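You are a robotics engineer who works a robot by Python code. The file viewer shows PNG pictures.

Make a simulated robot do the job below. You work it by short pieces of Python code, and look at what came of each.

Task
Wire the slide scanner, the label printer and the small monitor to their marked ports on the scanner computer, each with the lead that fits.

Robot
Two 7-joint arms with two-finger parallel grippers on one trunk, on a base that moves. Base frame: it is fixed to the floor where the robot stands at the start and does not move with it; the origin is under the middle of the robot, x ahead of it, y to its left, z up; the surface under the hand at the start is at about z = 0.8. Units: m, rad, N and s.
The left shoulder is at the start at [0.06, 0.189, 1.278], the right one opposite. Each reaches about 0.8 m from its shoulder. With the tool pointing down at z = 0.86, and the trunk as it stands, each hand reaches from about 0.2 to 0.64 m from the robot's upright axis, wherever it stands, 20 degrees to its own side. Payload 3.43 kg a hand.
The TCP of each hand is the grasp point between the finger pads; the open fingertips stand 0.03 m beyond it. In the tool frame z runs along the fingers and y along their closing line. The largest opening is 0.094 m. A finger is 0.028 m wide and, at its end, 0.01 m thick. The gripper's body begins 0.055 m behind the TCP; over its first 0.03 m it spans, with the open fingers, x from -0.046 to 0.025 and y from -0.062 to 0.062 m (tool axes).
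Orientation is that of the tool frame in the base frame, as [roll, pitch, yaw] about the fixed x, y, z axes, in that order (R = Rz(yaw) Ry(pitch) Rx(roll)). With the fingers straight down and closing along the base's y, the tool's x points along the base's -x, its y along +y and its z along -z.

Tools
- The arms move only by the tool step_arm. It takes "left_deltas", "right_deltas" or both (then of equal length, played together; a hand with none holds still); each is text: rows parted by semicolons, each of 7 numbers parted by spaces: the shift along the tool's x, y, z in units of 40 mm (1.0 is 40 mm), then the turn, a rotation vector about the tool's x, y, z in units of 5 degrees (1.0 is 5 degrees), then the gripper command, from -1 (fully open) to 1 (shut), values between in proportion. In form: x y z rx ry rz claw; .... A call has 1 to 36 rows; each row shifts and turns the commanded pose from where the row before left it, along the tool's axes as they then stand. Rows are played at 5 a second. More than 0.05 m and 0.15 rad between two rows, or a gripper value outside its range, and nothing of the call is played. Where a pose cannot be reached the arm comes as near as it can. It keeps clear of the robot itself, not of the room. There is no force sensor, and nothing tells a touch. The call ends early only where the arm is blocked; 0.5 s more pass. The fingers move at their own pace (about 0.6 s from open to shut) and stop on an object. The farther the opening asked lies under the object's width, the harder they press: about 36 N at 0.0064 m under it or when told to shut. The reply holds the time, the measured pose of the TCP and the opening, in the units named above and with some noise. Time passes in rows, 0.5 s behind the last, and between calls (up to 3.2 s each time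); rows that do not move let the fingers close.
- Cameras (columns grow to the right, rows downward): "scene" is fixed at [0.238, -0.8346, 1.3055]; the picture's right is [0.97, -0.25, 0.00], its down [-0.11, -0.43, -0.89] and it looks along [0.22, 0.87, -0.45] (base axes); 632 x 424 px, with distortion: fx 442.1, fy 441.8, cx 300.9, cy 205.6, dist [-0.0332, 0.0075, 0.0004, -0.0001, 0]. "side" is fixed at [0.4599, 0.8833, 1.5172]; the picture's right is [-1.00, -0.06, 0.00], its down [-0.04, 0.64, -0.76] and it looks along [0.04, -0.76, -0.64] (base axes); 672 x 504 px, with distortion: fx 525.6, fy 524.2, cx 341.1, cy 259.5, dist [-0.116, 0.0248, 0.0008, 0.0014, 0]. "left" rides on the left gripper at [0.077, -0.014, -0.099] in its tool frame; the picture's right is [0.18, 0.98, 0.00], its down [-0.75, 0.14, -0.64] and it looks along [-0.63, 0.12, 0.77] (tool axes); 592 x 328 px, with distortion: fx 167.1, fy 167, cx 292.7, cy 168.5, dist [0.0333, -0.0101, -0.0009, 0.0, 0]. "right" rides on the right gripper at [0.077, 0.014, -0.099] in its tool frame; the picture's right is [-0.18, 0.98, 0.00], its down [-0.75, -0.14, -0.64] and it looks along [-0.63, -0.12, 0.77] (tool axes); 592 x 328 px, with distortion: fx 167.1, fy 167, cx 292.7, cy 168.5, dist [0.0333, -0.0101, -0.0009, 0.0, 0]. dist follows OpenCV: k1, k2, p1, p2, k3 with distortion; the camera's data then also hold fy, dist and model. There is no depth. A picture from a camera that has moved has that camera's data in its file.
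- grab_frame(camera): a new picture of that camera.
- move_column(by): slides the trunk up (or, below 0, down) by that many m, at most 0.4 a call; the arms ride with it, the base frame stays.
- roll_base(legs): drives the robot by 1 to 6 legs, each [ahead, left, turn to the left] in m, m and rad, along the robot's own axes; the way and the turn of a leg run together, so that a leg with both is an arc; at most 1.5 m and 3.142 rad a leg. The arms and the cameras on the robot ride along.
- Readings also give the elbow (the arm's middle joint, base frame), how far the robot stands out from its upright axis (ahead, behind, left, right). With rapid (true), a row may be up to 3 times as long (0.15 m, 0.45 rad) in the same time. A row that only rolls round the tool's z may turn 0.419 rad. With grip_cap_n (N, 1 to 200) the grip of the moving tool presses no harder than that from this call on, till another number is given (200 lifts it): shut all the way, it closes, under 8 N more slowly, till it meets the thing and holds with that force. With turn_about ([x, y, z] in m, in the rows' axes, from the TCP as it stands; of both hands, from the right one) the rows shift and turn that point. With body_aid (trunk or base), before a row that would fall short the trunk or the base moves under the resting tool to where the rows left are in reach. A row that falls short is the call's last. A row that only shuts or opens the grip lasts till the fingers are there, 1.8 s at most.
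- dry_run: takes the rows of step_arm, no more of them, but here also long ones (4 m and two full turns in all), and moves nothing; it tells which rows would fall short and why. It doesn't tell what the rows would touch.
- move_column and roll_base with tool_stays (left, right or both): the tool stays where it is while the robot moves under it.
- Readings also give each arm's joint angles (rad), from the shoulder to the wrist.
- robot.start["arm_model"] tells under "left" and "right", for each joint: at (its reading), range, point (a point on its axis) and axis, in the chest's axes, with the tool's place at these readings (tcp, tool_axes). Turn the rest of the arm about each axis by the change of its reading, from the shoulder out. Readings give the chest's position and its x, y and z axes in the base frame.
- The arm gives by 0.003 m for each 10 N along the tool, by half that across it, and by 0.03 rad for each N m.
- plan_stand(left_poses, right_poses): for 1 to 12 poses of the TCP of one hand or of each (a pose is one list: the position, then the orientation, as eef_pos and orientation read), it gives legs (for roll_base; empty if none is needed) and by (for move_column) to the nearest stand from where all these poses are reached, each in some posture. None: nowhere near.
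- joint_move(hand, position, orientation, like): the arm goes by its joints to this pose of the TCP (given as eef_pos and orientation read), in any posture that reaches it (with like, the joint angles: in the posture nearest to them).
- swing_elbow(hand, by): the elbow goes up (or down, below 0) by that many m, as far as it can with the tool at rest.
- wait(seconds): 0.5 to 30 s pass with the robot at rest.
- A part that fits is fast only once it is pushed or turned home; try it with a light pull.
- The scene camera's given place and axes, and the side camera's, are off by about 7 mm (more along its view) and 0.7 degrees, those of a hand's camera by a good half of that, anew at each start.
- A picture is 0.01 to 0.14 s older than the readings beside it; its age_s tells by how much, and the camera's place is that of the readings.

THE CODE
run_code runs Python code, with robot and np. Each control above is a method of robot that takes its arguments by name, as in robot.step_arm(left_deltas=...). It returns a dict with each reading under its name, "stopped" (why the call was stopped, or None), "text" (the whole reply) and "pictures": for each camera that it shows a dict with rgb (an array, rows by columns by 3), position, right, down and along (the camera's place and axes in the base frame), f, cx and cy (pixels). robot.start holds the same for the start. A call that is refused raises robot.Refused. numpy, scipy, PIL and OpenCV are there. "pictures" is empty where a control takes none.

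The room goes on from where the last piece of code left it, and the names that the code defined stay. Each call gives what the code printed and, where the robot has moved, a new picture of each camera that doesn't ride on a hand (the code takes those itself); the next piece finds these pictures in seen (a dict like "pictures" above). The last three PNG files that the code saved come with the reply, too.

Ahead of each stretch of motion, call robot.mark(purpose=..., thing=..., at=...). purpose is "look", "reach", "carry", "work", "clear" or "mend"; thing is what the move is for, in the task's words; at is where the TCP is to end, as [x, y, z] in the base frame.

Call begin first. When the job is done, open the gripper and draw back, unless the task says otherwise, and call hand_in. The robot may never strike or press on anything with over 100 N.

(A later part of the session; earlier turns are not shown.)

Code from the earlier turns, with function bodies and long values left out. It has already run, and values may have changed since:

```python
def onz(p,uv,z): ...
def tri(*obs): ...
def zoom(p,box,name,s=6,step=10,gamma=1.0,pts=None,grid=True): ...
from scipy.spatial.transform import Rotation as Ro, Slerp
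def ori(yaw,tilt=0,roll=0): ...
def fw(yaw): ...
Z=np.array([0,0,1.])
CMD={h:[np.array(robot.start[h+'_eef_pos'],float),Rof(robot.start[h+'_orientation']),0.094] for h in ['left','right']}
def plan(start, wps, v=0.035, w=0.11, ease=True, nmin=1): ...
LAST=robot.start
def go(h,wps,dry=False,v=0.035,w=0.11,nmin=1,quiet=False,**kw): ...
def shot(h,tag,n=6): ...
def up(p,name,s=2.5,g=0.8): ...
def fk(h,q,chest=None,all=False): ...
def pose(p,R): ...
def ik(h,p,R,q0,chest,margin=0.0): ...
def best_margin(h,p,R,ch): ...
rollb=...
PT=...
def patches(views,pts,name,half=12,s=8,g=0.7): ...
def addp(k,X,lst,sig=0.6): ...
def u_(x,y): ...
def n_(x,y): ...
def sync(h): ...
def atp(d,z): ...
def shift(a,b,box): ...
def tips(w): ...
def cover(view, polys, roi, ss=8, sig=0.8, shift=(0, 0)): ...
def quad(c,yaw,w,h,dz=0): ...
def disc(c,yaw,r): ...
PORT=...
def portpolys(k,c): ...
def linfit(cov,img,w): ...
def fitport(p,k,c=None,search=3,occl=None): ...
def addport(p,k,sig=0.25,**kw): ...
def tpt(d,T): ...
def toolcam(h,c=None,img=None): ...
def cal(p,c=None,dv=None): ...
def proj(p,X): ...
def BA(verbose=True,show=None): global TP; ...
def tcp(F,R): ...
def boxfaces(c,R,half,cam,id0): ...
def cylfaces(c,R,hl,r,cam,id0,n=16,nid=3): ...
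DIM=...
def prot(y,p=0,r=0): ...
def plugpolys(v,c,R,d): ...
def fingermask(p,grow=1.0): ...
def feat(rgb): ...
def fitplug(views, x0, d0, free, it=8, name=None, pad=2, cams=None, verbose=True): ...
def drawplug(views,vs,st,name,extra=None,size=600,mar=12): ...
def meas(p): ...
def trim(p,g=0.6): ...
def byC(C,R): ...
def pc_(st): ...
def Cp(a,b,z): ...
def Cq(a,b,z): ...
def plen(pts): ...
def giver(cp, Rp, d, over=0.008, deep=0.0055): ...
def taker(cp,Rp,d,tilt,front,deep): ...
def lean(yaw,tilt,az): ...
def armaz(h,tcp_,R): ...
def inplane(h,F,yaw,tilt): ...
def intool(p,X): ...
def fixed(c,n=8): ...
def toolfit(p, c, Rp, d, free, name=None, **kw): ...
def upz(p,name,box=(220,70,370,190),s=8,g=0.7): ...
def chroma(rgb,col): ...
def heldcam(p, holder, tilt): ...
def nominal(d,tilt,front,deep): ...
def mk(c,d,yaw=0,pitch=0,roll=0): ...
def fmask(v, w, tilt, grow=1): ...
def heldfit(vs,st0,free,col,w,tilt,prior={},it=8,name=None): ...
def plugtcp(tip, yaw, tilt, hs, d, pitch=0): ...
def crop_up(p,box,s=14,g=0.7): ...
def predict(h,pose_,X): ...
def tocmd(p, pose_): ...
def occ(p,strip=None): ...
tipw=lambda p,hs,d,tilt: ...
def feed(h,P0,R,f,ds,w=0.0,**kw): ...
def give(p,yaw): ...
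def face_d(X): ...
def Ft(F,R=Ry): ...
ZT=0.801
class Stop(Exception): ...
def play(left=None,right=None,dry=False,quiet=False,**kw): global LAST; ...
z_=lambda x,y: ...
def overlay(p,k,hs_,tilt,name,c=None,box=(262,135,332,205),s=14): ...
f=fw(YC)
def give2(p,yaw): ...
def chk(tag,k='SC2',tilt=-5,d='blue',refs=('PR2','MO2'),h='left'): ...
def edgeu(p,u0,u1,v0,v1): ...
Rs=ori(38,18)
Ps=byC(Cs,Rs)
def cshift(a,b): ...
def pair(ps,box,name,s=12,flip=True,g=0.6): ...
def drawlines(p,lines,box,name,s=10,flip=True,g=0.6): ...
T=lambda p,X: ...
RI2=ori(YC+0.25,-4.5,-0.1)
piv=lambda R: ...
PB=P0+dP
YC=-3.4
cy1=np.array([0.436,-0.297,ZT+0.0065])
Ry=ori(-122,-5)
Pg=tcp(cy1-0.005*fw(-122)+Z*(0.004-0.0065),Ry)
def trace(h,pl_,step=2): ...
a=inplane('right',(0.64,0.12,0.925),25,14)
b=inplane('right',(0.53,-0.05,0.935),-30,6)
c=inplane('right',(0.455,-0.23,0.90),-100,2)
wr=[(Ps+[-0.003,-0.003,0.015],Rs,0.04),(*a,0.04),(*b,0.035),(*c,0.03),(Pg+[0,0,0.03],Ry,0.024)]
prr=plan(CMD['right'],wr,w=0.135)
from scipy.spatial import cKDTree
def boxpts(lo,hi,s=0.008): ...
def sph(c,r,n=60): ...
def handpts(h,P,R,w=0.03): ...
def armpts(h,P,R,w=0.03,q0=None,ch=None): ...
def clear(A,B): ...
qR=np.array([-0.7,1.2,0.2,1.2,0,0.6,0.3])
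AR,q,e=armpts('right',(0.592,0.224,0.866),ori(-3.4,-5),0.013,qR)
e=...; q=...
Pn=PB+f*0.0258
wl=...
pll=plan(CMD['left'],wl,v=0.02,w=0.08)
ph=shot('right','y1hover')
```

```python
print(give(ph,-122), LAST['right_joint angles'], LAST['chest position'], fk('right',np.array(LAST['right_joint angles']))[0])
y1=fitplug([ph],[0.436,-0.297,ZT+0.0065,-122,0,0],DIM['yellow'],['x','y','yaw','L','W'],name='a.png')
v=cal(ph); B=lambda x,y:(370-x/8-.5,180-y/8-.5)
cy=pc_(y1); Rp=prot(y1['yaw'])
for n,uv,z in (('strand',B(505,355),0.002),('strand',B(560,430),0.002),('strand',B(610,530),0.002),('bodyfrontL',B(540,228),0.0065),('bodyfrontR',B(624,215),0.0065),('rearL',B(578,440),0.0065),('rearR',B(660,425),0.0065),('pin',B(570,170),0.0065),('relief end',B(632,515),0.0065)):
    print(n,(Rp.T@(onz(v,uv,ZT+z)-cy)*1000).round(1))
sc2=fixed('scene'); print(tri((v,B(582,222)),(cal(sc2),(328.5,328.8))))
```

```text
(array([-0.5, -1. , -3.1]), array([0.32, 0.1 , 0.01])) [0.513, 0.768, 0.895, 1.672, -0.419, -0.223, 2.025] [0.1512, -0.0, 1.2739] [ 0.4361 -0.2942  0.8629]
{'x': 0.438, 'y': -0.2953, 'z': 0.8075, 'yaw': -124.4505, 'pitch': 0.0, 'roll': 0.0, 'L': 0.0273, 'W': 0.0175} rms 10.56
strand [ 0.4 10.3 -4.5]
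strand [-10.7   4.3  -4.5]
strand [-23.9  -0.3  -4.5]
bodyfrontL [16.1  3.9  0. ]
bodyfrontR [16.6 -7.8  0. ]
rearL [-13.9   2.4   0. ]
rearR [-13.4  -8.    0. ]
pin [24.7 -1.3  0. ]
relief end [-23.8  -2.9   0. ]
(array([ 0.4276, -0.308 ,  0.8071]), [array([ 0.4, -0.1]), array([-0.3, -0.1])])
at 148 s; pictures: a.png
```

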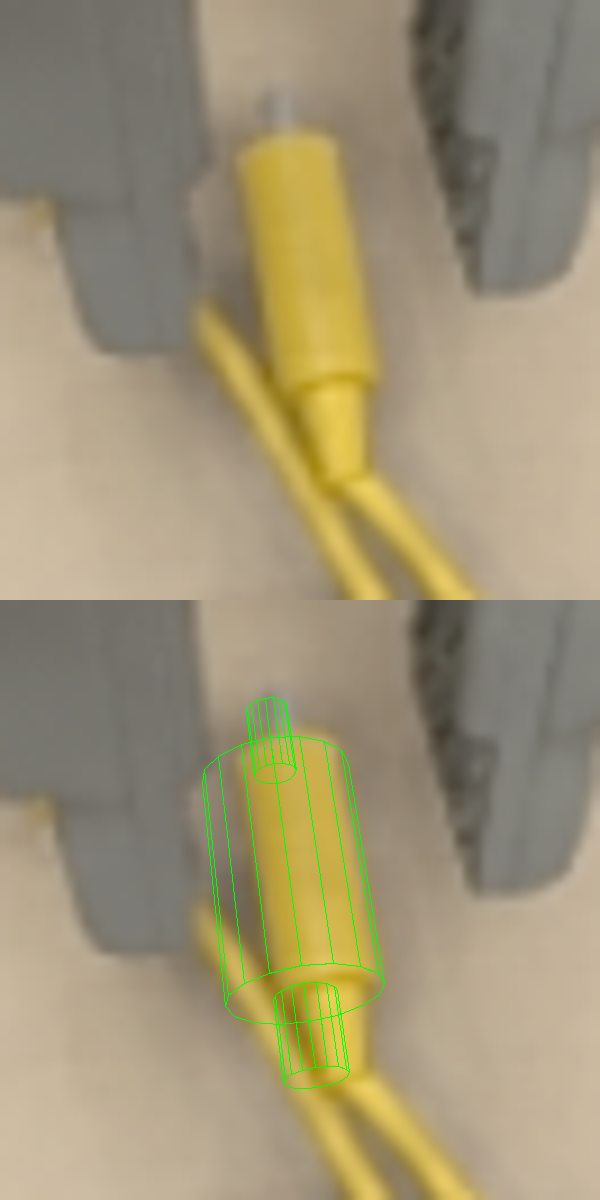

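```python
DIM['yellow'].update(L=0.030,W=0.011,l=0.008,w=0.0045,rl=0.010,rr=0.003)
cy1=cy+Rp@np.array([0.0017,-0.0024,0]); cy1[2]=ZT+0.0055; YW=-122.8
drawplug([ph],[v],mk(cy1,DIM['yellow'],YW),'a.png')
Ry=ori(YW,-5); Pg=tcp(cy1-0.006*fw(YW)+Z*(0.004-0.0055),Ry); print(cy1,Pg)
robot.mark(purpose='reach',thing='yellow lead, first plug',at=[float(x) for x in Pg])
go('right',[(Pg+[0.0005,-0.0005,0.008],Ry,0.018)],v=0.012)
ph2=shot('right','y1hov2'); upz(ph2,'b.png',box=(230,70,370,190)); print(give(ph2,YW),LAST['chest position'])
drawplug([ph2],[cal(ph2)],mk(cy1,DIM['yellow'],YW),'c.png')
```

```text
[ 0.4351 -0.2953  0.8065] [ 0.4369 -0.2925  0.8349]
right t 148.7 pos [ 0.4374 -0.2931  0.8405] ytr [-122.6   -5.    -0. ] err mm [-0.  -0.1 -2.4] rot [0.05 0.01 0.21] grip 0.0174 stopped None
(array([ 0.6,  0.3, -2. ]), array([-0.03,  0.04,  0.21])) [0.1512, -0.0, 1.2739]
at 149 s; pictures: scene, side, a.png, b.png, c.png
```

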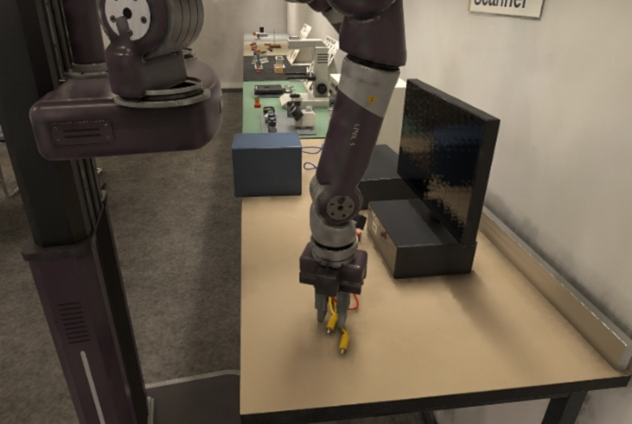

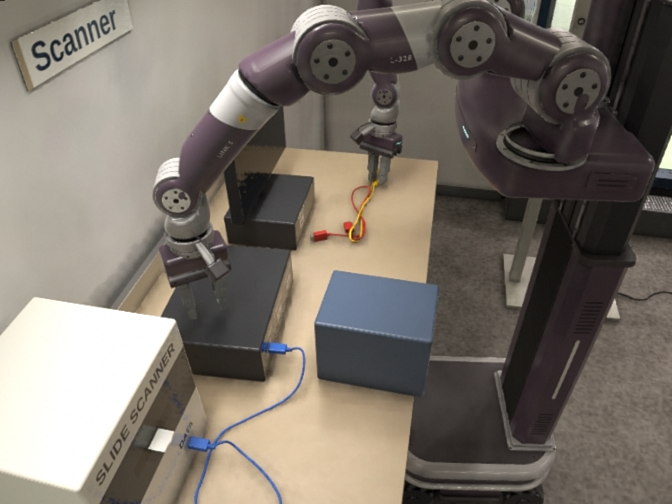

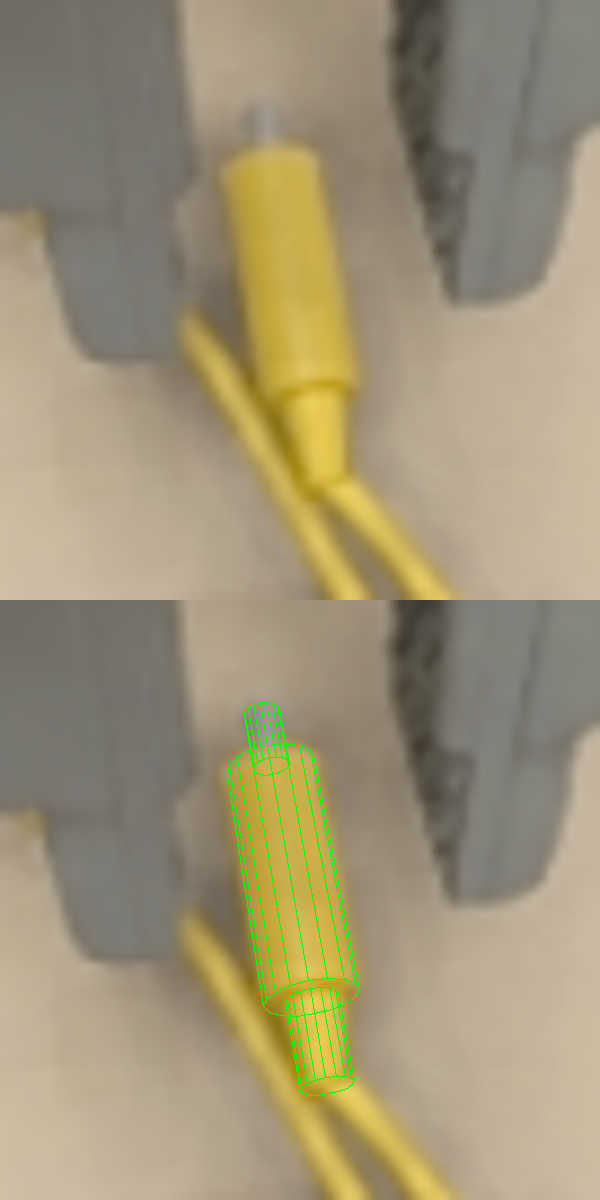

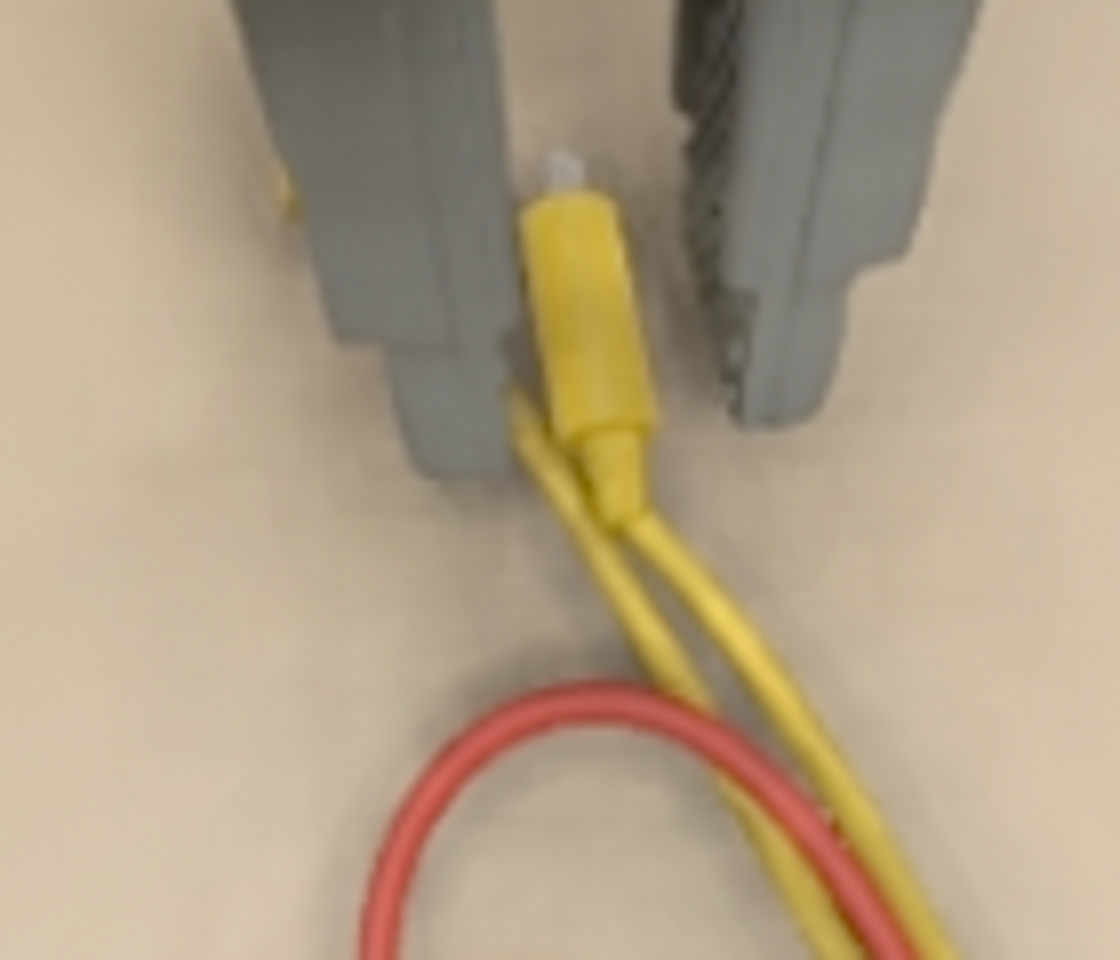

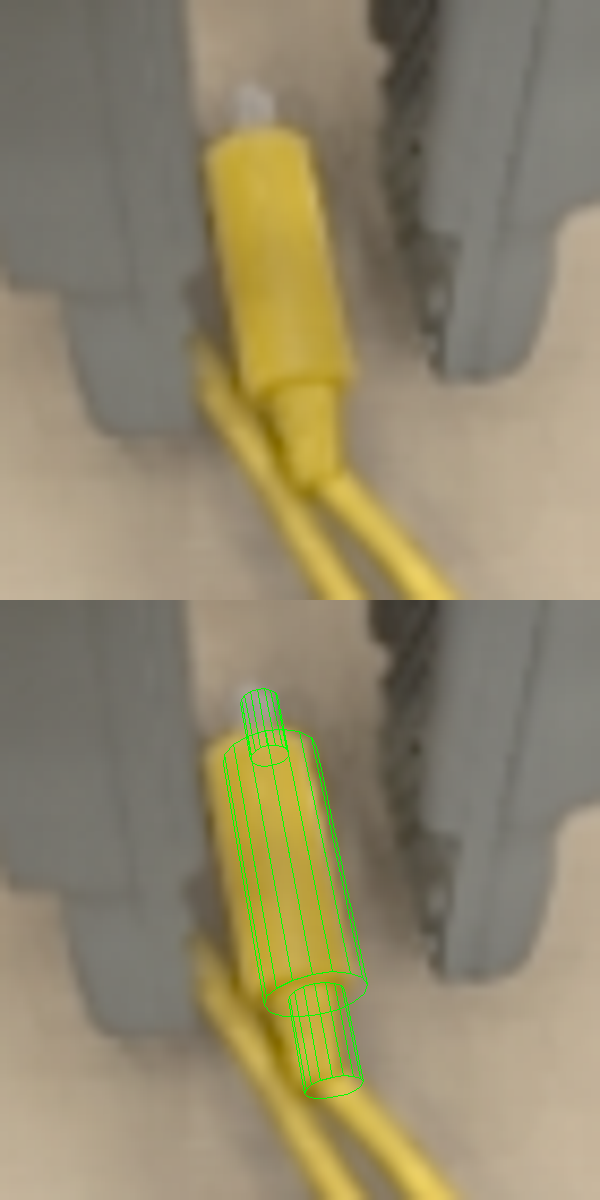

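```python
Pq=CMD['right'][0]+[0,0,-0.0059]
play(right=[[Pq+[0,0,0.002],Ry,0.018],[Pq,Ry,0.018],[Pq,Ry,0.018],[Pq,Ry,0.0]])
pg=shot('right','y1grip'); upz(pg,'b.png',box=(230,70,370,190)); print(give(pg,YW))
hs=mk(ori(0,-5)@intool(pg,cy1),DIM['yellow']); print(hs)
vv=heldcam(pg,pg,-5); drawplug([vv],[vv],hs,'c.png')
```

```text
right t 150.1 pos [ 0.4372 -0.2928  0.835 ] ytr [-122.6   -5.     0.1] err mm [-0.2  0.2 -2. ] rot [-0.01 -0.1   0.2 ] grip 0.0106 stopped None
(array([-0.1, -0.4, -2.9]), array([0.09, 0.04, 0.2 ]))
{'x': np.float64(0.0033666535867080136), 'y': np.float64(-0.0003332497142167118), 'z': np.float64(-0.027576598051571227), 'yaw': 0, 'pitch': 0, 'roll': 0, 'L': 0.03, 'W': 0.011, 'T': 0.013, 'l': 0.008, 'w': 0.0045, 't': 0.005, 'rl': 0.01, 'rr': 0.003, 'round': True}
at 150 s; pictures: scene, side, b.png, c.png
```

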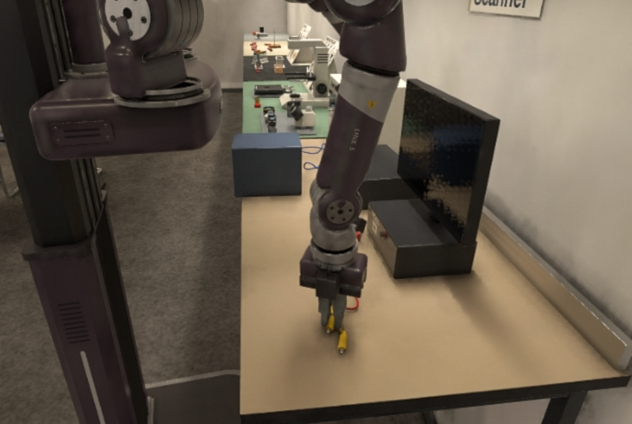

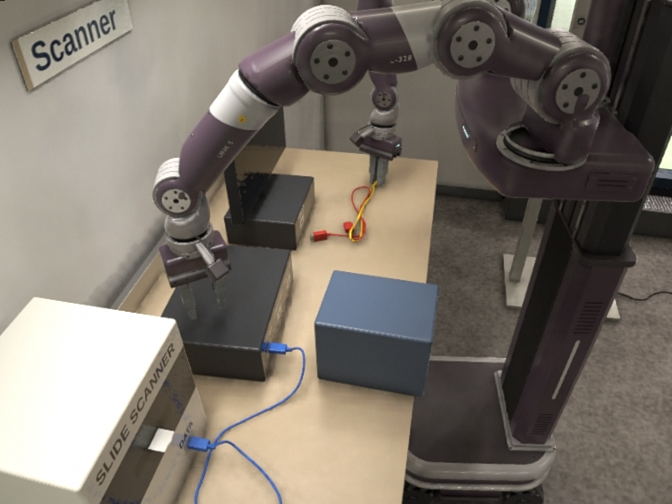

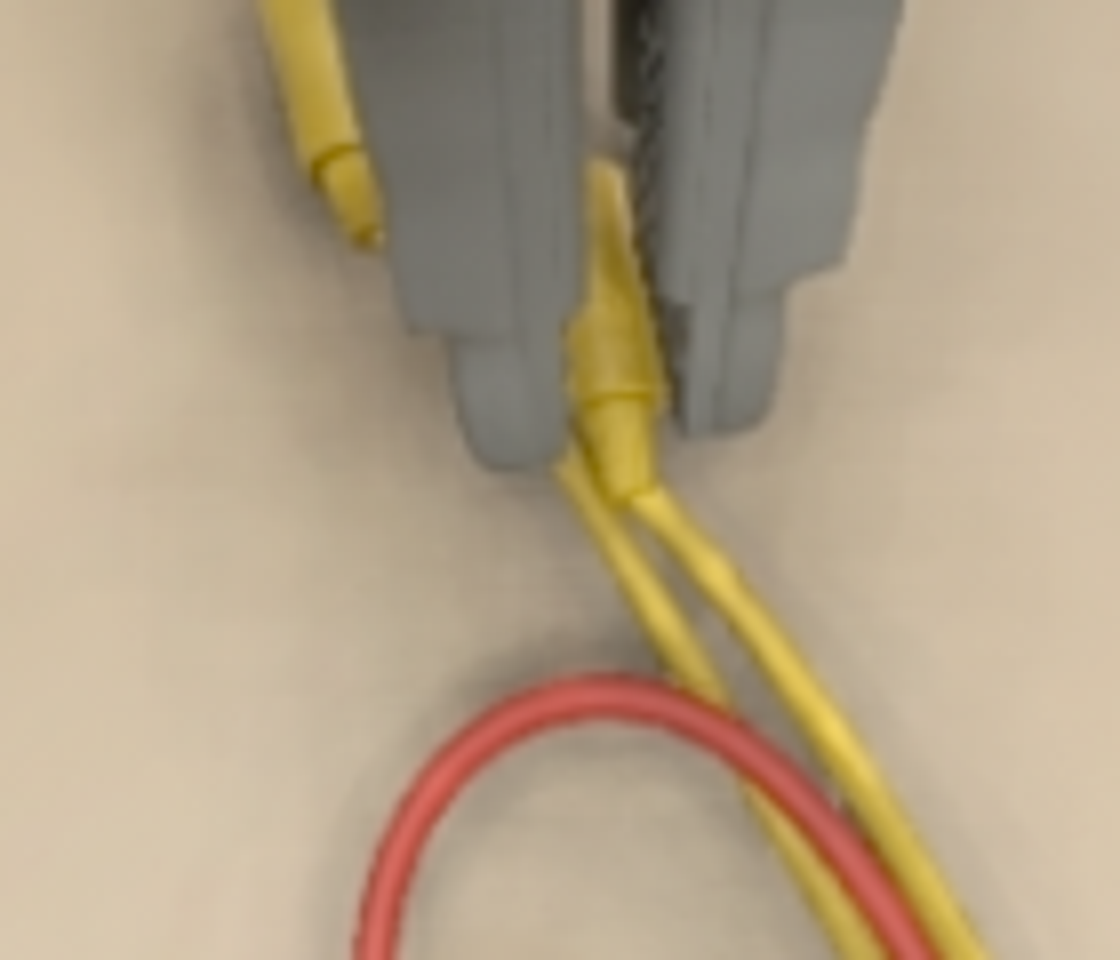

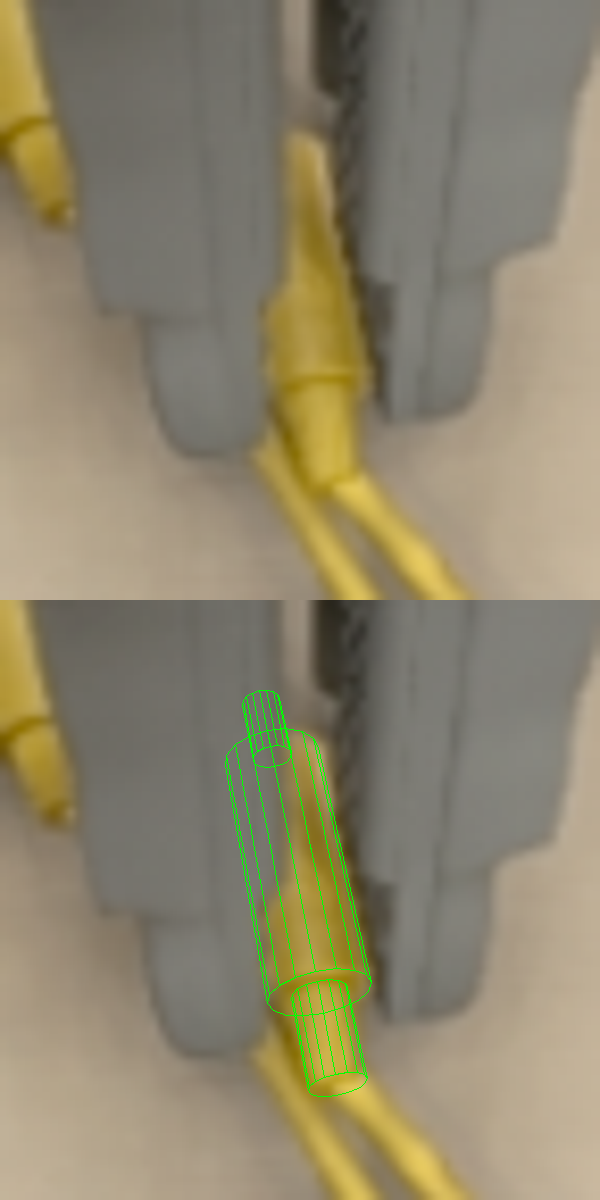

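```python
hsY1=mk((0.0036,0.0,-0.0279),DIM['yellow'])
wps=[(Pq+[0.001,0.002,0.025],Ry,0.0),((0.445,-0.27,0.92),ori(-112,-3),0.0),((0.46,-0.215,0.985),ori(-90,0),0.0)]
go('right',wps,dry=True)
robot.mark(purpose='carry',thing='yellow plug to the PRINTER port',at=[0.46,-0.215,0.985])
go('right',wps,v=0.03)
p=shot('right','y1lift'); up(p,'a.png'); vv=heldcam(p,p,-5); drawplug([vv],[vv],hsY1,'c.png')
s=fixed('scene'); zoom(s,(270,160,400,370),'b.png',s=5,gamma=0.8,grid=False)
```

```text
every row is in reach
right t 152.5 pos [ 0.4591 -0.2133  0.9823] ytr [-89.8   0.2  -0.1] err mm [-0.9  1.7 -2.7] rot [-0.23  0.15  0.24] grip 0.0106 stopped None
at 152 s; pictures: scene, side, a.png, c.png, b.png
```

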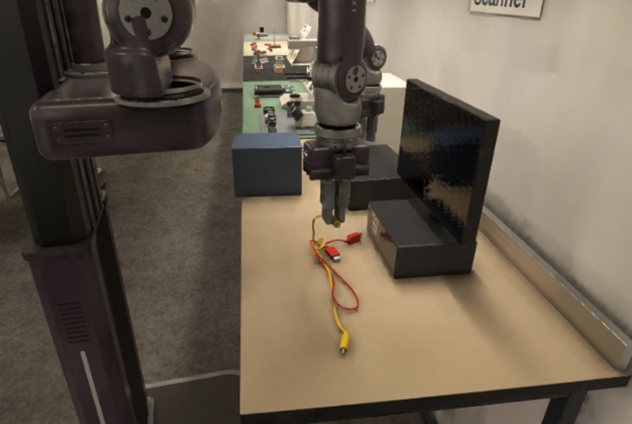

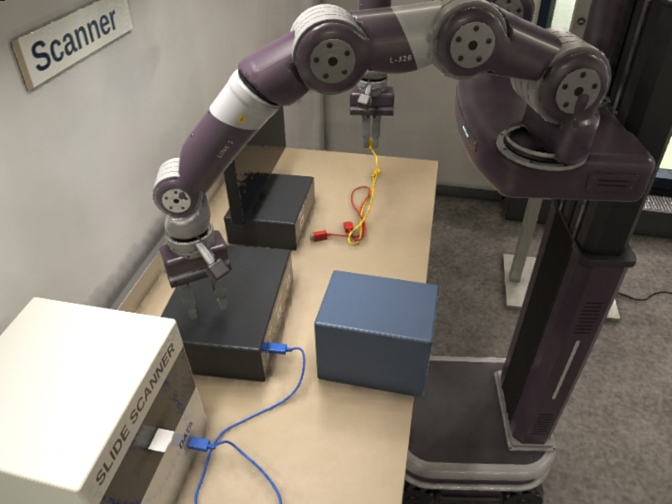

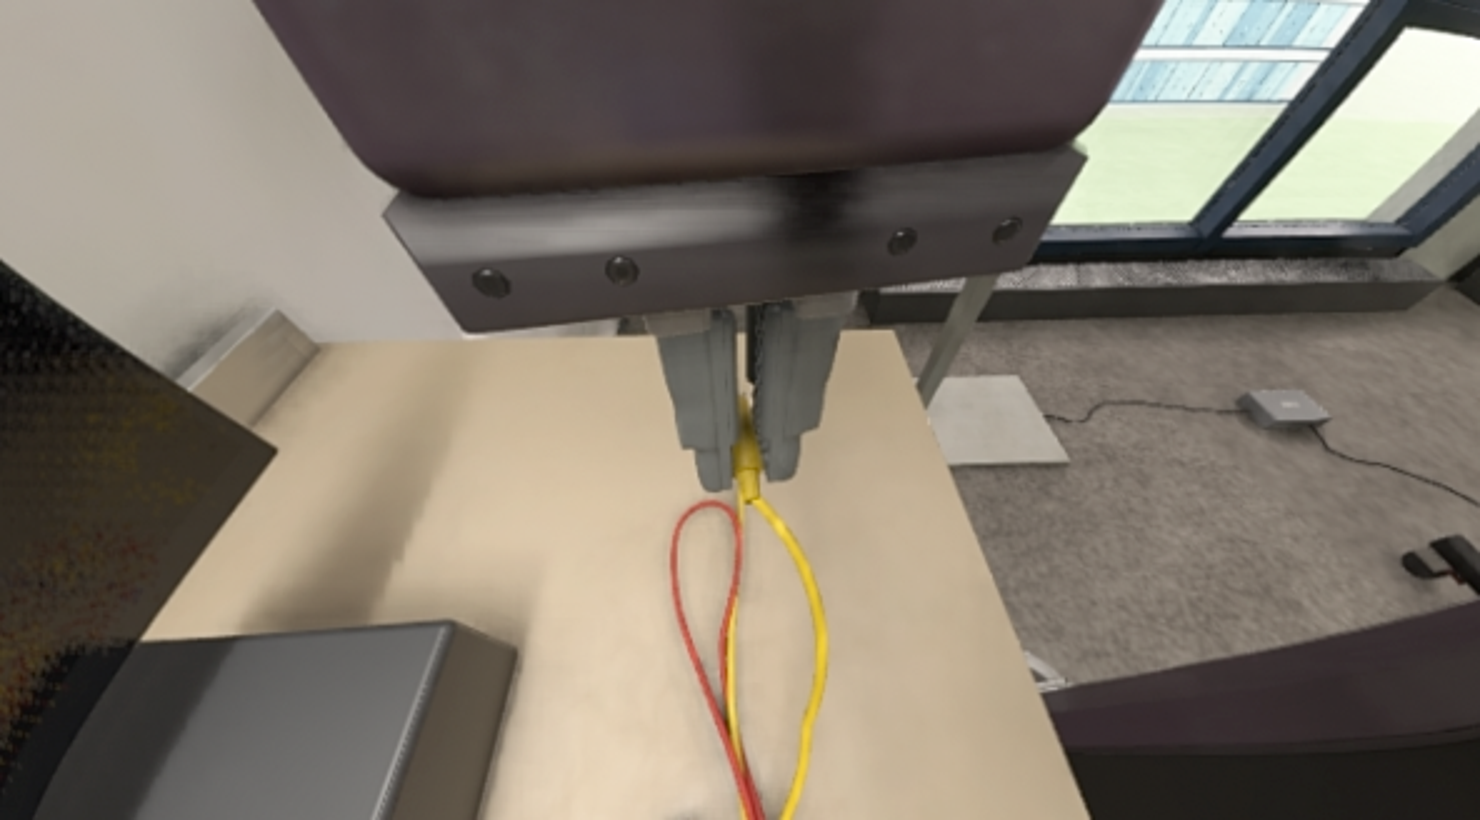

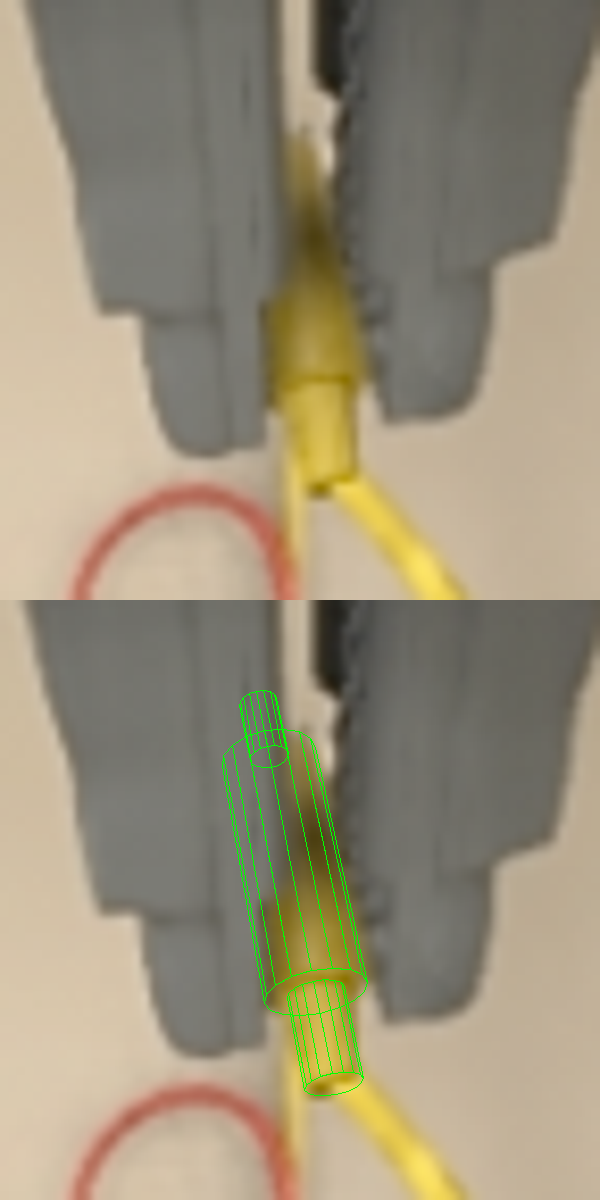

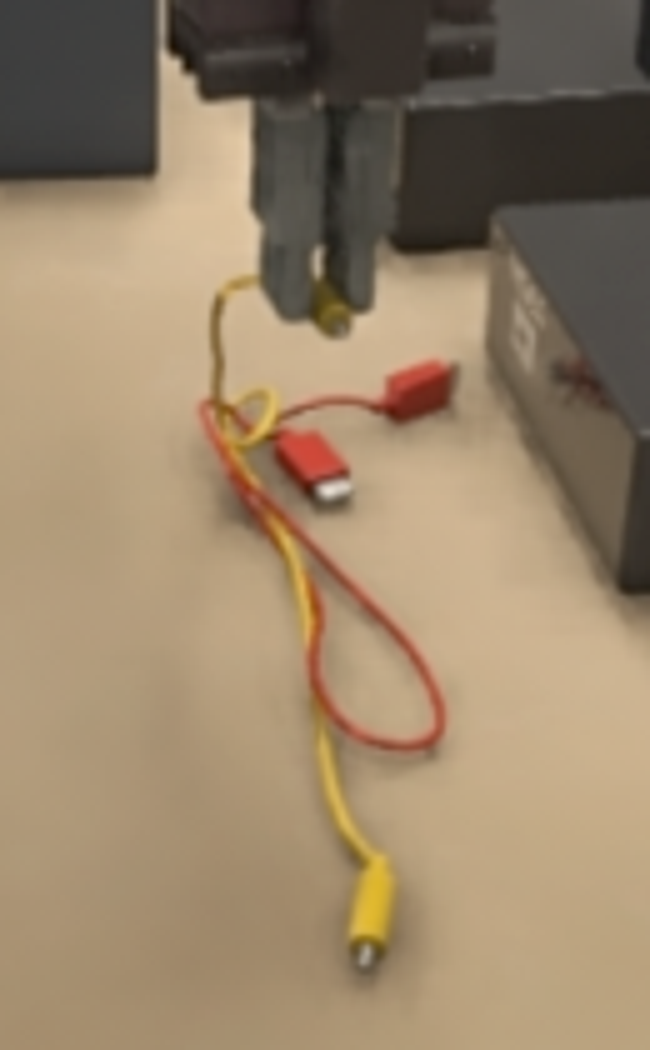

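```python
a=inplane('right',(0.505,-0.17,0.97),-70,2); b=inplane('right',(0.54,-0.11,0.975),-45,3)
wps=[(*a,0.0),(*b,0.0)]
trace('right',plan(CMD['right'],wps)); go('right',wps,dry=True)
robot.mark(purpose='carry',thing='yellow plug to the PRINTER port',at=[0.54,0.01,1.005])
go('right',wps)
r=rollb([[0,0.12,0]],tool_stays='left')
print(CMD['right'][0],CMD['left'][0])
s=fixed('scene'); zoom(s,(270,140,400,370),'b.png',s=5,gamma=0.8,grid=False)
s=fixed('side'); zoom(s,(270,130,400,290),'c.png',s=7,gamma=0.8,grid=False)
```

```text
0 [ 0.465 -0.211  0.987] [0.09 0.31 0.83 1.95 0.02 0.05 1.43] 0.0002 elbow [ 0.42 -0.21  1.46]
2 [ 0.487 -0.19   0.995] [0.01 0.32 0.8  1.91 0.01 0.1  1.36] 0.0 elbow [ 0.42 -0.19  1.46]
4 [ 0.508 -0.164  1.001] [-0.08  0.34  0.76  1.86  0.    0.14  1.25] 0.0 elbow [ 0.42 -0.17  1.47]
6 [ 0.525 -0.138  1.004] [-0.15  0.37  0.73  1.81  0.    0.19  1.14] 0.0 elbow [ 0.42 -0.15  1.46]
8 [ 0.537 -0.115  1.005] [-0.22  0.39  0.71  1.76  0.    0.22  1.03] 0.0 elbow [ 0.42 -0.14  1.46]
9 [ 0.538 -0.11   1.005] [-0.23  0.4   0.71  1.76  0.    0.22  1.01] 0.0 elbow [ 0.42 -0.14  1.46]
every row is in reach
right t 155.4 pos [ 0.5362 -0.1109  1.003 ] ytr [-45.    1.4   2.4] err mm [-2.3 -0.5 -2. ] rot [-0.01  0.22 -0.04] grip 0.0106 stopped None
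clock: 158.3
left_eef_pos: [0.7196, 0.2908, 0.9409]
left_orientation: [3.141, -0.004, 2.09]
left_grip_width: 0.0397
left_joint angles: [-0.038, 1.141, 0.284, 1.005, -0.007, 0.707, -1.007]
left_elbow: [0.5168, 0.2966, 1.3285]
right_eef_pos: [0.538, 0.01, 1.0017]
right_orientation: [3.105, 0.026, 2.353]
right_grip_width: 0.0106
right_joint angles: [-0.236, 0.901, -0.192, 2.297, -0.017, 0.087, 1.04]
right_elbow: [0.4571, -0.0089, 1.4738]
trunk travel left (down, up): [-0.847, 0.143]
robot x, y, heading: [0.1517, 0.1176, -0.001]
stands out: [0.625, 0.246, 0.264, 0.267]
chest position: [0.152, 0.122, 1.2749]
chest axes: [[1.0, 0.0007, -0.0024], [-0.0007, 1.0, -0.0009], [0.0024, 0.0009, 1.0]]
left t 158.3 pos [0.7196 0.2908 0.9409] ytr [-60.3  -0.2   0. ] err mm [-0.4  0.8  0.9] rot [ 0.22  0.08 -0.25] grip 0.0397 stopped None
right t 158.3 pos [0.538  0.01   1.0017] ytr [-45.1   1.5   2.1] err mm [-2.6  0.8 -3.3] rot [-0.26  0.38 -0.27] grip 0.0106 stopped None
[0.5406 0.0092 1.005 ] [0.72 0.29 0.94]
at 158 s; pictures: scene, side, b.png, c.png
```

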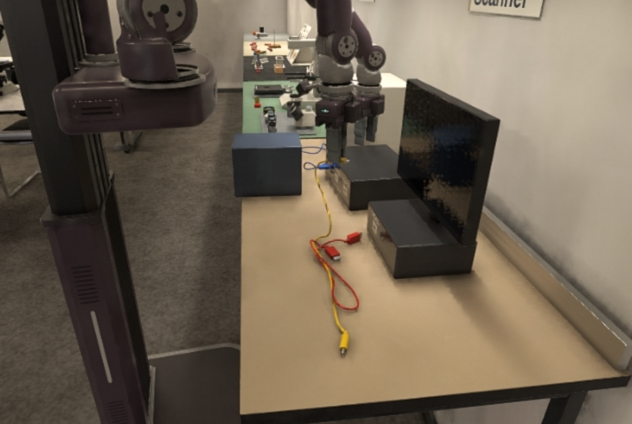

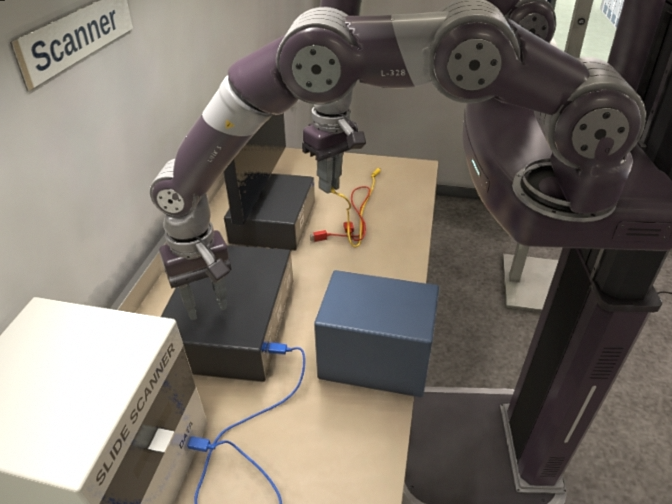

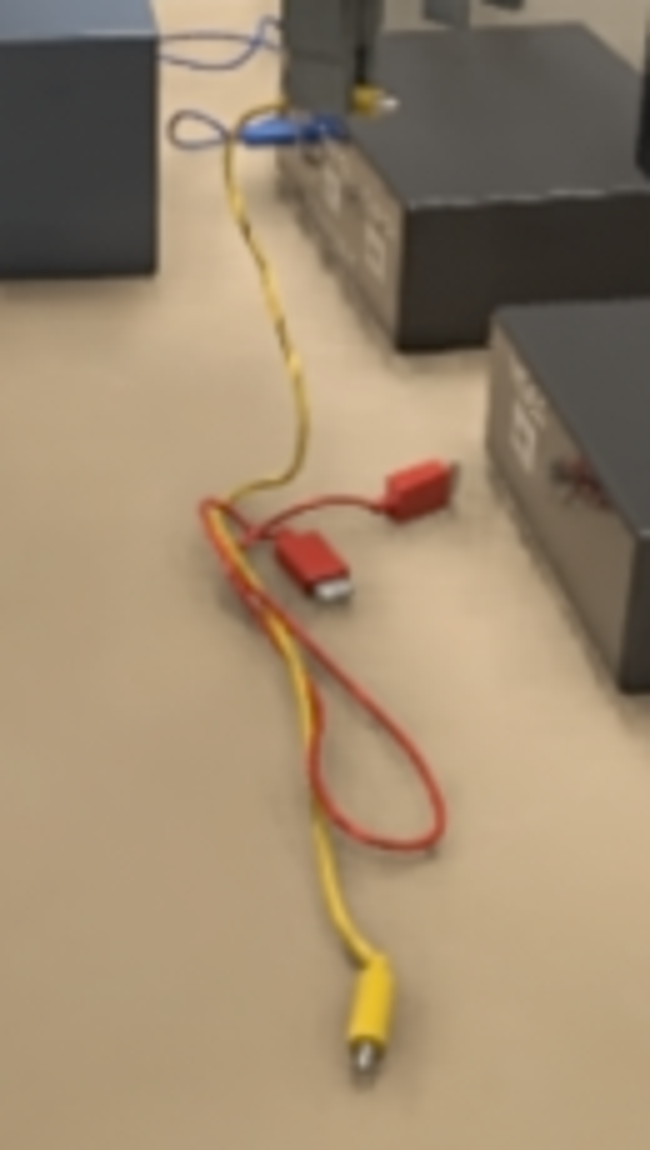

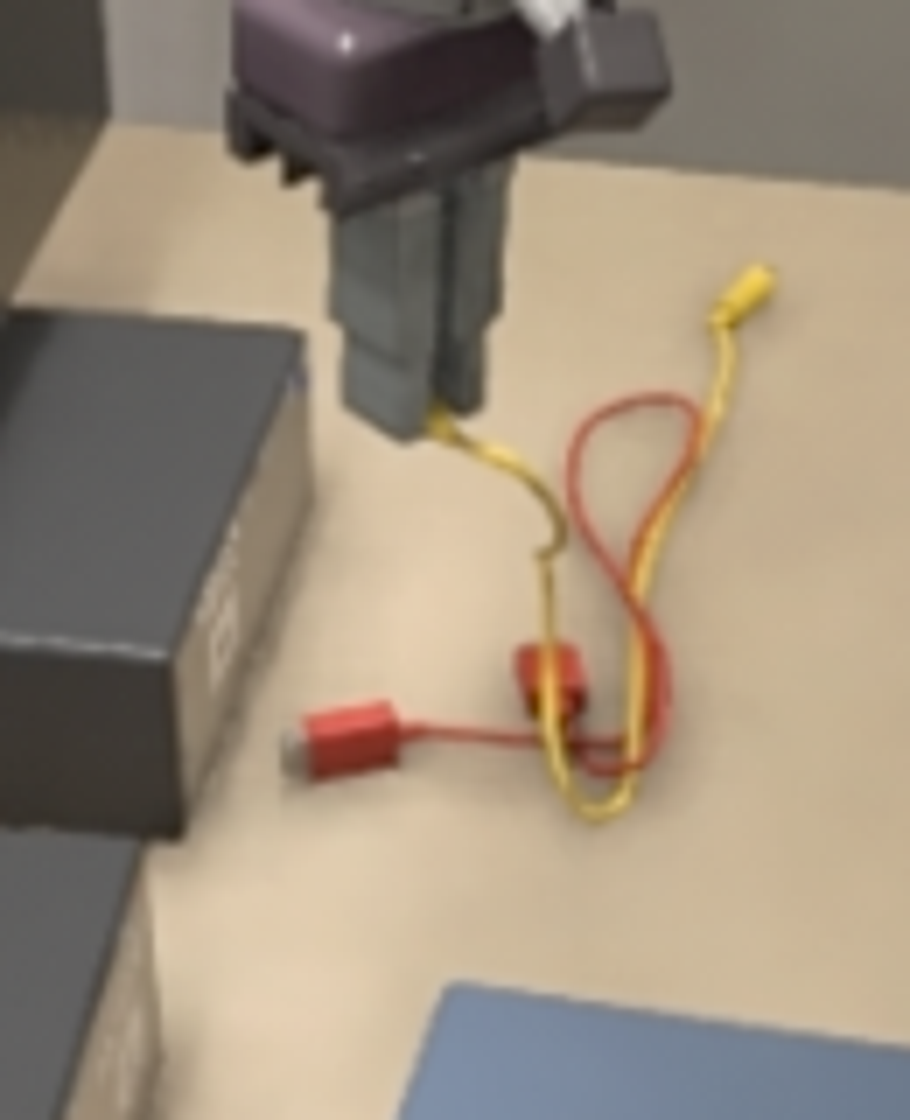

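```python
wps=[((0.556,0.10,0.965),ori(-18,-2,0.5),0.0),((0.566,0.168,0.895),ori(YC,-5),0.0)]
pl_=plan(CMD['right'],wps,v=0.028); q=trace('right',pl_); go('right',wps,dry=True,v=0.028)
AR,qR,e=armpts('right',(0.596,0.224,0.868),ori(-3.4,-5),0.011,q); print(qR.round(2),e)
for C,yw,tl in (((0.72,0.29),-60,0),((0.735,0.29),-60,0),((0.745,0.28),-70,0),((0.74,0.30),-75,0)):
    AL,q,e=armpts('left',(*C,0.915),ori(yw,tl),0.04); print(C,yw,q.round(2),round(e,4),clear(AL,AR))
robot.mark(purpose='carry',thing='yellow plug to the PRINTER port',at=[0.566,0.168,0.895])
play(right=pl_)
p1=shot('right','prn1'); up(p1,'a.png'); print(give(p1,YC))
PT['PR2']=np.array([0.6155,0.2226,0.8404]); PT['MO2']=np.array([0.6103,0.1384,0.8404])
for k in ['PR2','MO2','SC2']: PORT[k]['yaw']=YC
r=fitport(p1,'PR2'); print(r,onz(cal(p1),r[0],0.8404))
```

```text
0 [0.542 0.017 1.004] [-0.24  0.91 -0.2   2.27  0.04  0.11  0.95] 0.0 elbow [ 0.46 -0.    1.47]
2 [0.548 0.052 0.992] [-0.33  0.98 -0.21  2.18  0.09  0.18  0.81] 0.0 elbow [0.46 0.02 1.46]
4 [0.555 0.092 0.97 ] [-0.41  1.08 -0.23  2.05  0.11  0.26  0.67] 0.0 elbow [0.47 0.05 1.43]
6 [0.561 0.13  0.94 ] [-0.49  1.2  -0.24  1.89  0.12  0.33  0.58] 0.0 elbow [0.47 0.07 1.39]
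8 [0.565 0.162 0.903] [-0.55  1.35 -0.25  1.7   0.12  0.41  0.51] 0.0 elbow [0.48 0.1  1.35]
9 [0.566 0.168 0.895] [-0.56  1.38 -0.26  1.66  0.12  0.42  0.5 ] 0.0 elbow [0.48 0.1  1.34]
every row is in reach
[-0.62  1.6  -0.31  1.28  0.09  0.64  0.6 ] 1.1500131194001069e-05
(0.72, 0.29) -60 [-0.04  1.22  0.27  0.95 -0.    0.7  -1.  ] 0.0 (np.float64(0.015), array([0.636, 0.279, 0.99 ]))
(0.735, 0.29) -60 [-0.04  1.3   0.22  0.86 -0.    0.76 -1.  ] 0.0 (np.float64(0.029), array([0.654, 0.243, 0.973]))
(0.745, 0.28) -70 [-0.06  1.35  0.17  0.8  -0.    0.81 -1.16] 0.0 (np.float64(0.023), array([0.529, 0.224, 1.236]))
(0.74, 0.3) -75 [-0.02  1.32  0.2   0.83 -0.    0.78 -1.29] 0.0 (np.float64(0.034), array([0.654, 0.243, 0.973]))
right t 160.6 pos [0.5625 0.1681 0.892 ] ytr [-3.8 -5.1 -0.3] err mm [-3.5  0.1 -3. ] rot [-0.26  0.12 -0.39] grip 0.0106 stopped None
(array([-3.6, -0.2, -3.3]), array([-0.26,  0.1 , -0.39]))
(array([352.5468, 170.5175]), array([-0.1765,  0.5142]), np.float64(0.0628315422474011)) [0.6162 0.2224 0.8404]
at 161 s; pictures: scene, side, a.png
```

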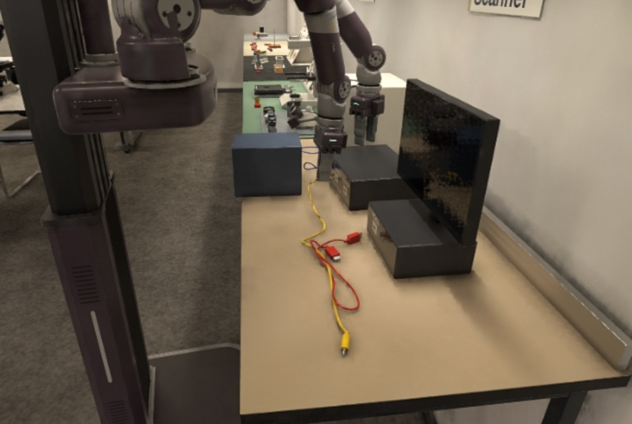

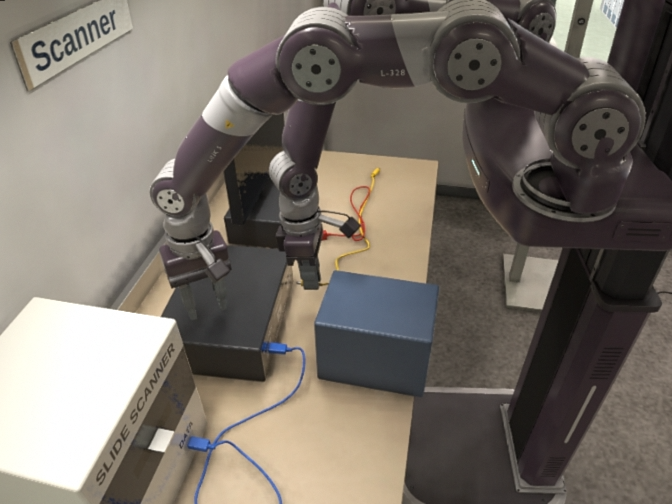

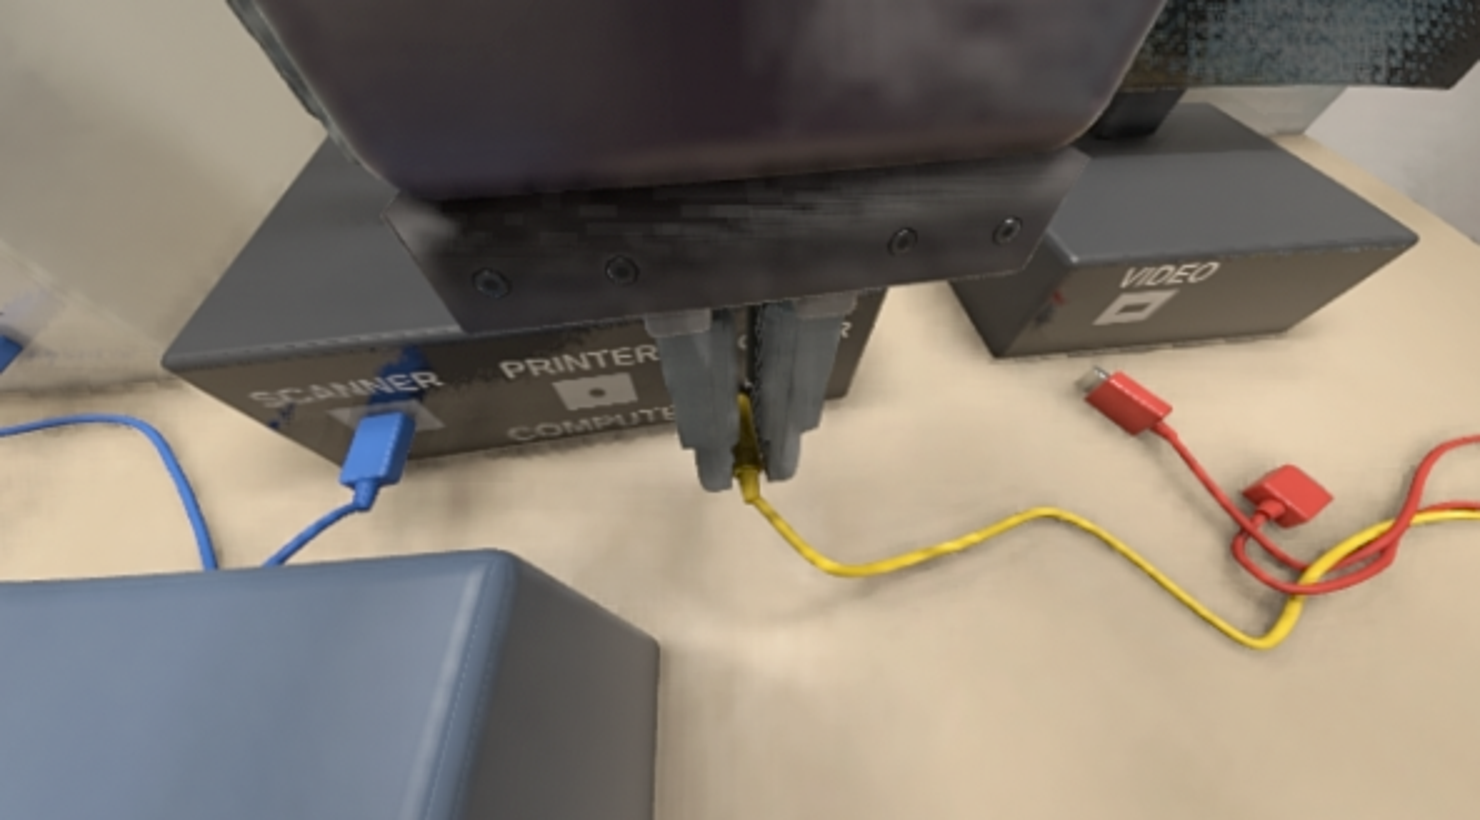

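```python
sa=fixed('scene',16); sb=fixed('side',16)
def worldplug(p,hs_,tilt):
    M=p['R']@ori(0,tilt).T; c=meas(p)+M@pc_(hs_); Rw=M@prot(hs_['yaw'],hs_['pitch'],hs_['roll']); a=Ro.from_matrix(Rw).as_euler('ZYX',degrees=True)
    d={k:v for k,v in hs_.items() if k not in('x','y','z','yaw','pitch','roll')}; return mk(c,d,a[0],-a[1],a[2])
wp=worldplug(p1,hsY1,-5); print(wp)
drawplug([sa,sb,p1],[cal(sa),cal(sb),cal(p1)],wp,'a.png',mar=8)
r=fitport(p1,'VIDEO'); print(r,onz(cal(p1),r[0],0.8404))
```

```text
{'x': np.float64(0.5659022365515858), 'y': np.float64(0.16765466961309314), 'z': np.float64(0.8638343018261899), 'yaw': np.float64(-3.792543909621736), 'pitch': np.float64(-0.09937683247631592), 'roll': np.float64(-0.26209857750436527), 'L': 0.03, 'W': 0.011, 'T': 0.013, 'l': 0.008, 'w': 0.0045, 't': 0.005, 'rl': 0.01, 'rr': 0.003, 'round': True}
(array([137.9864, 204.3187]), array([ 0.6776, -0.1718]), np.float64(0.06800543773385632)) [ 0.6066 -0.0614  0.8404]
at 161 s; pictures: a.png
```

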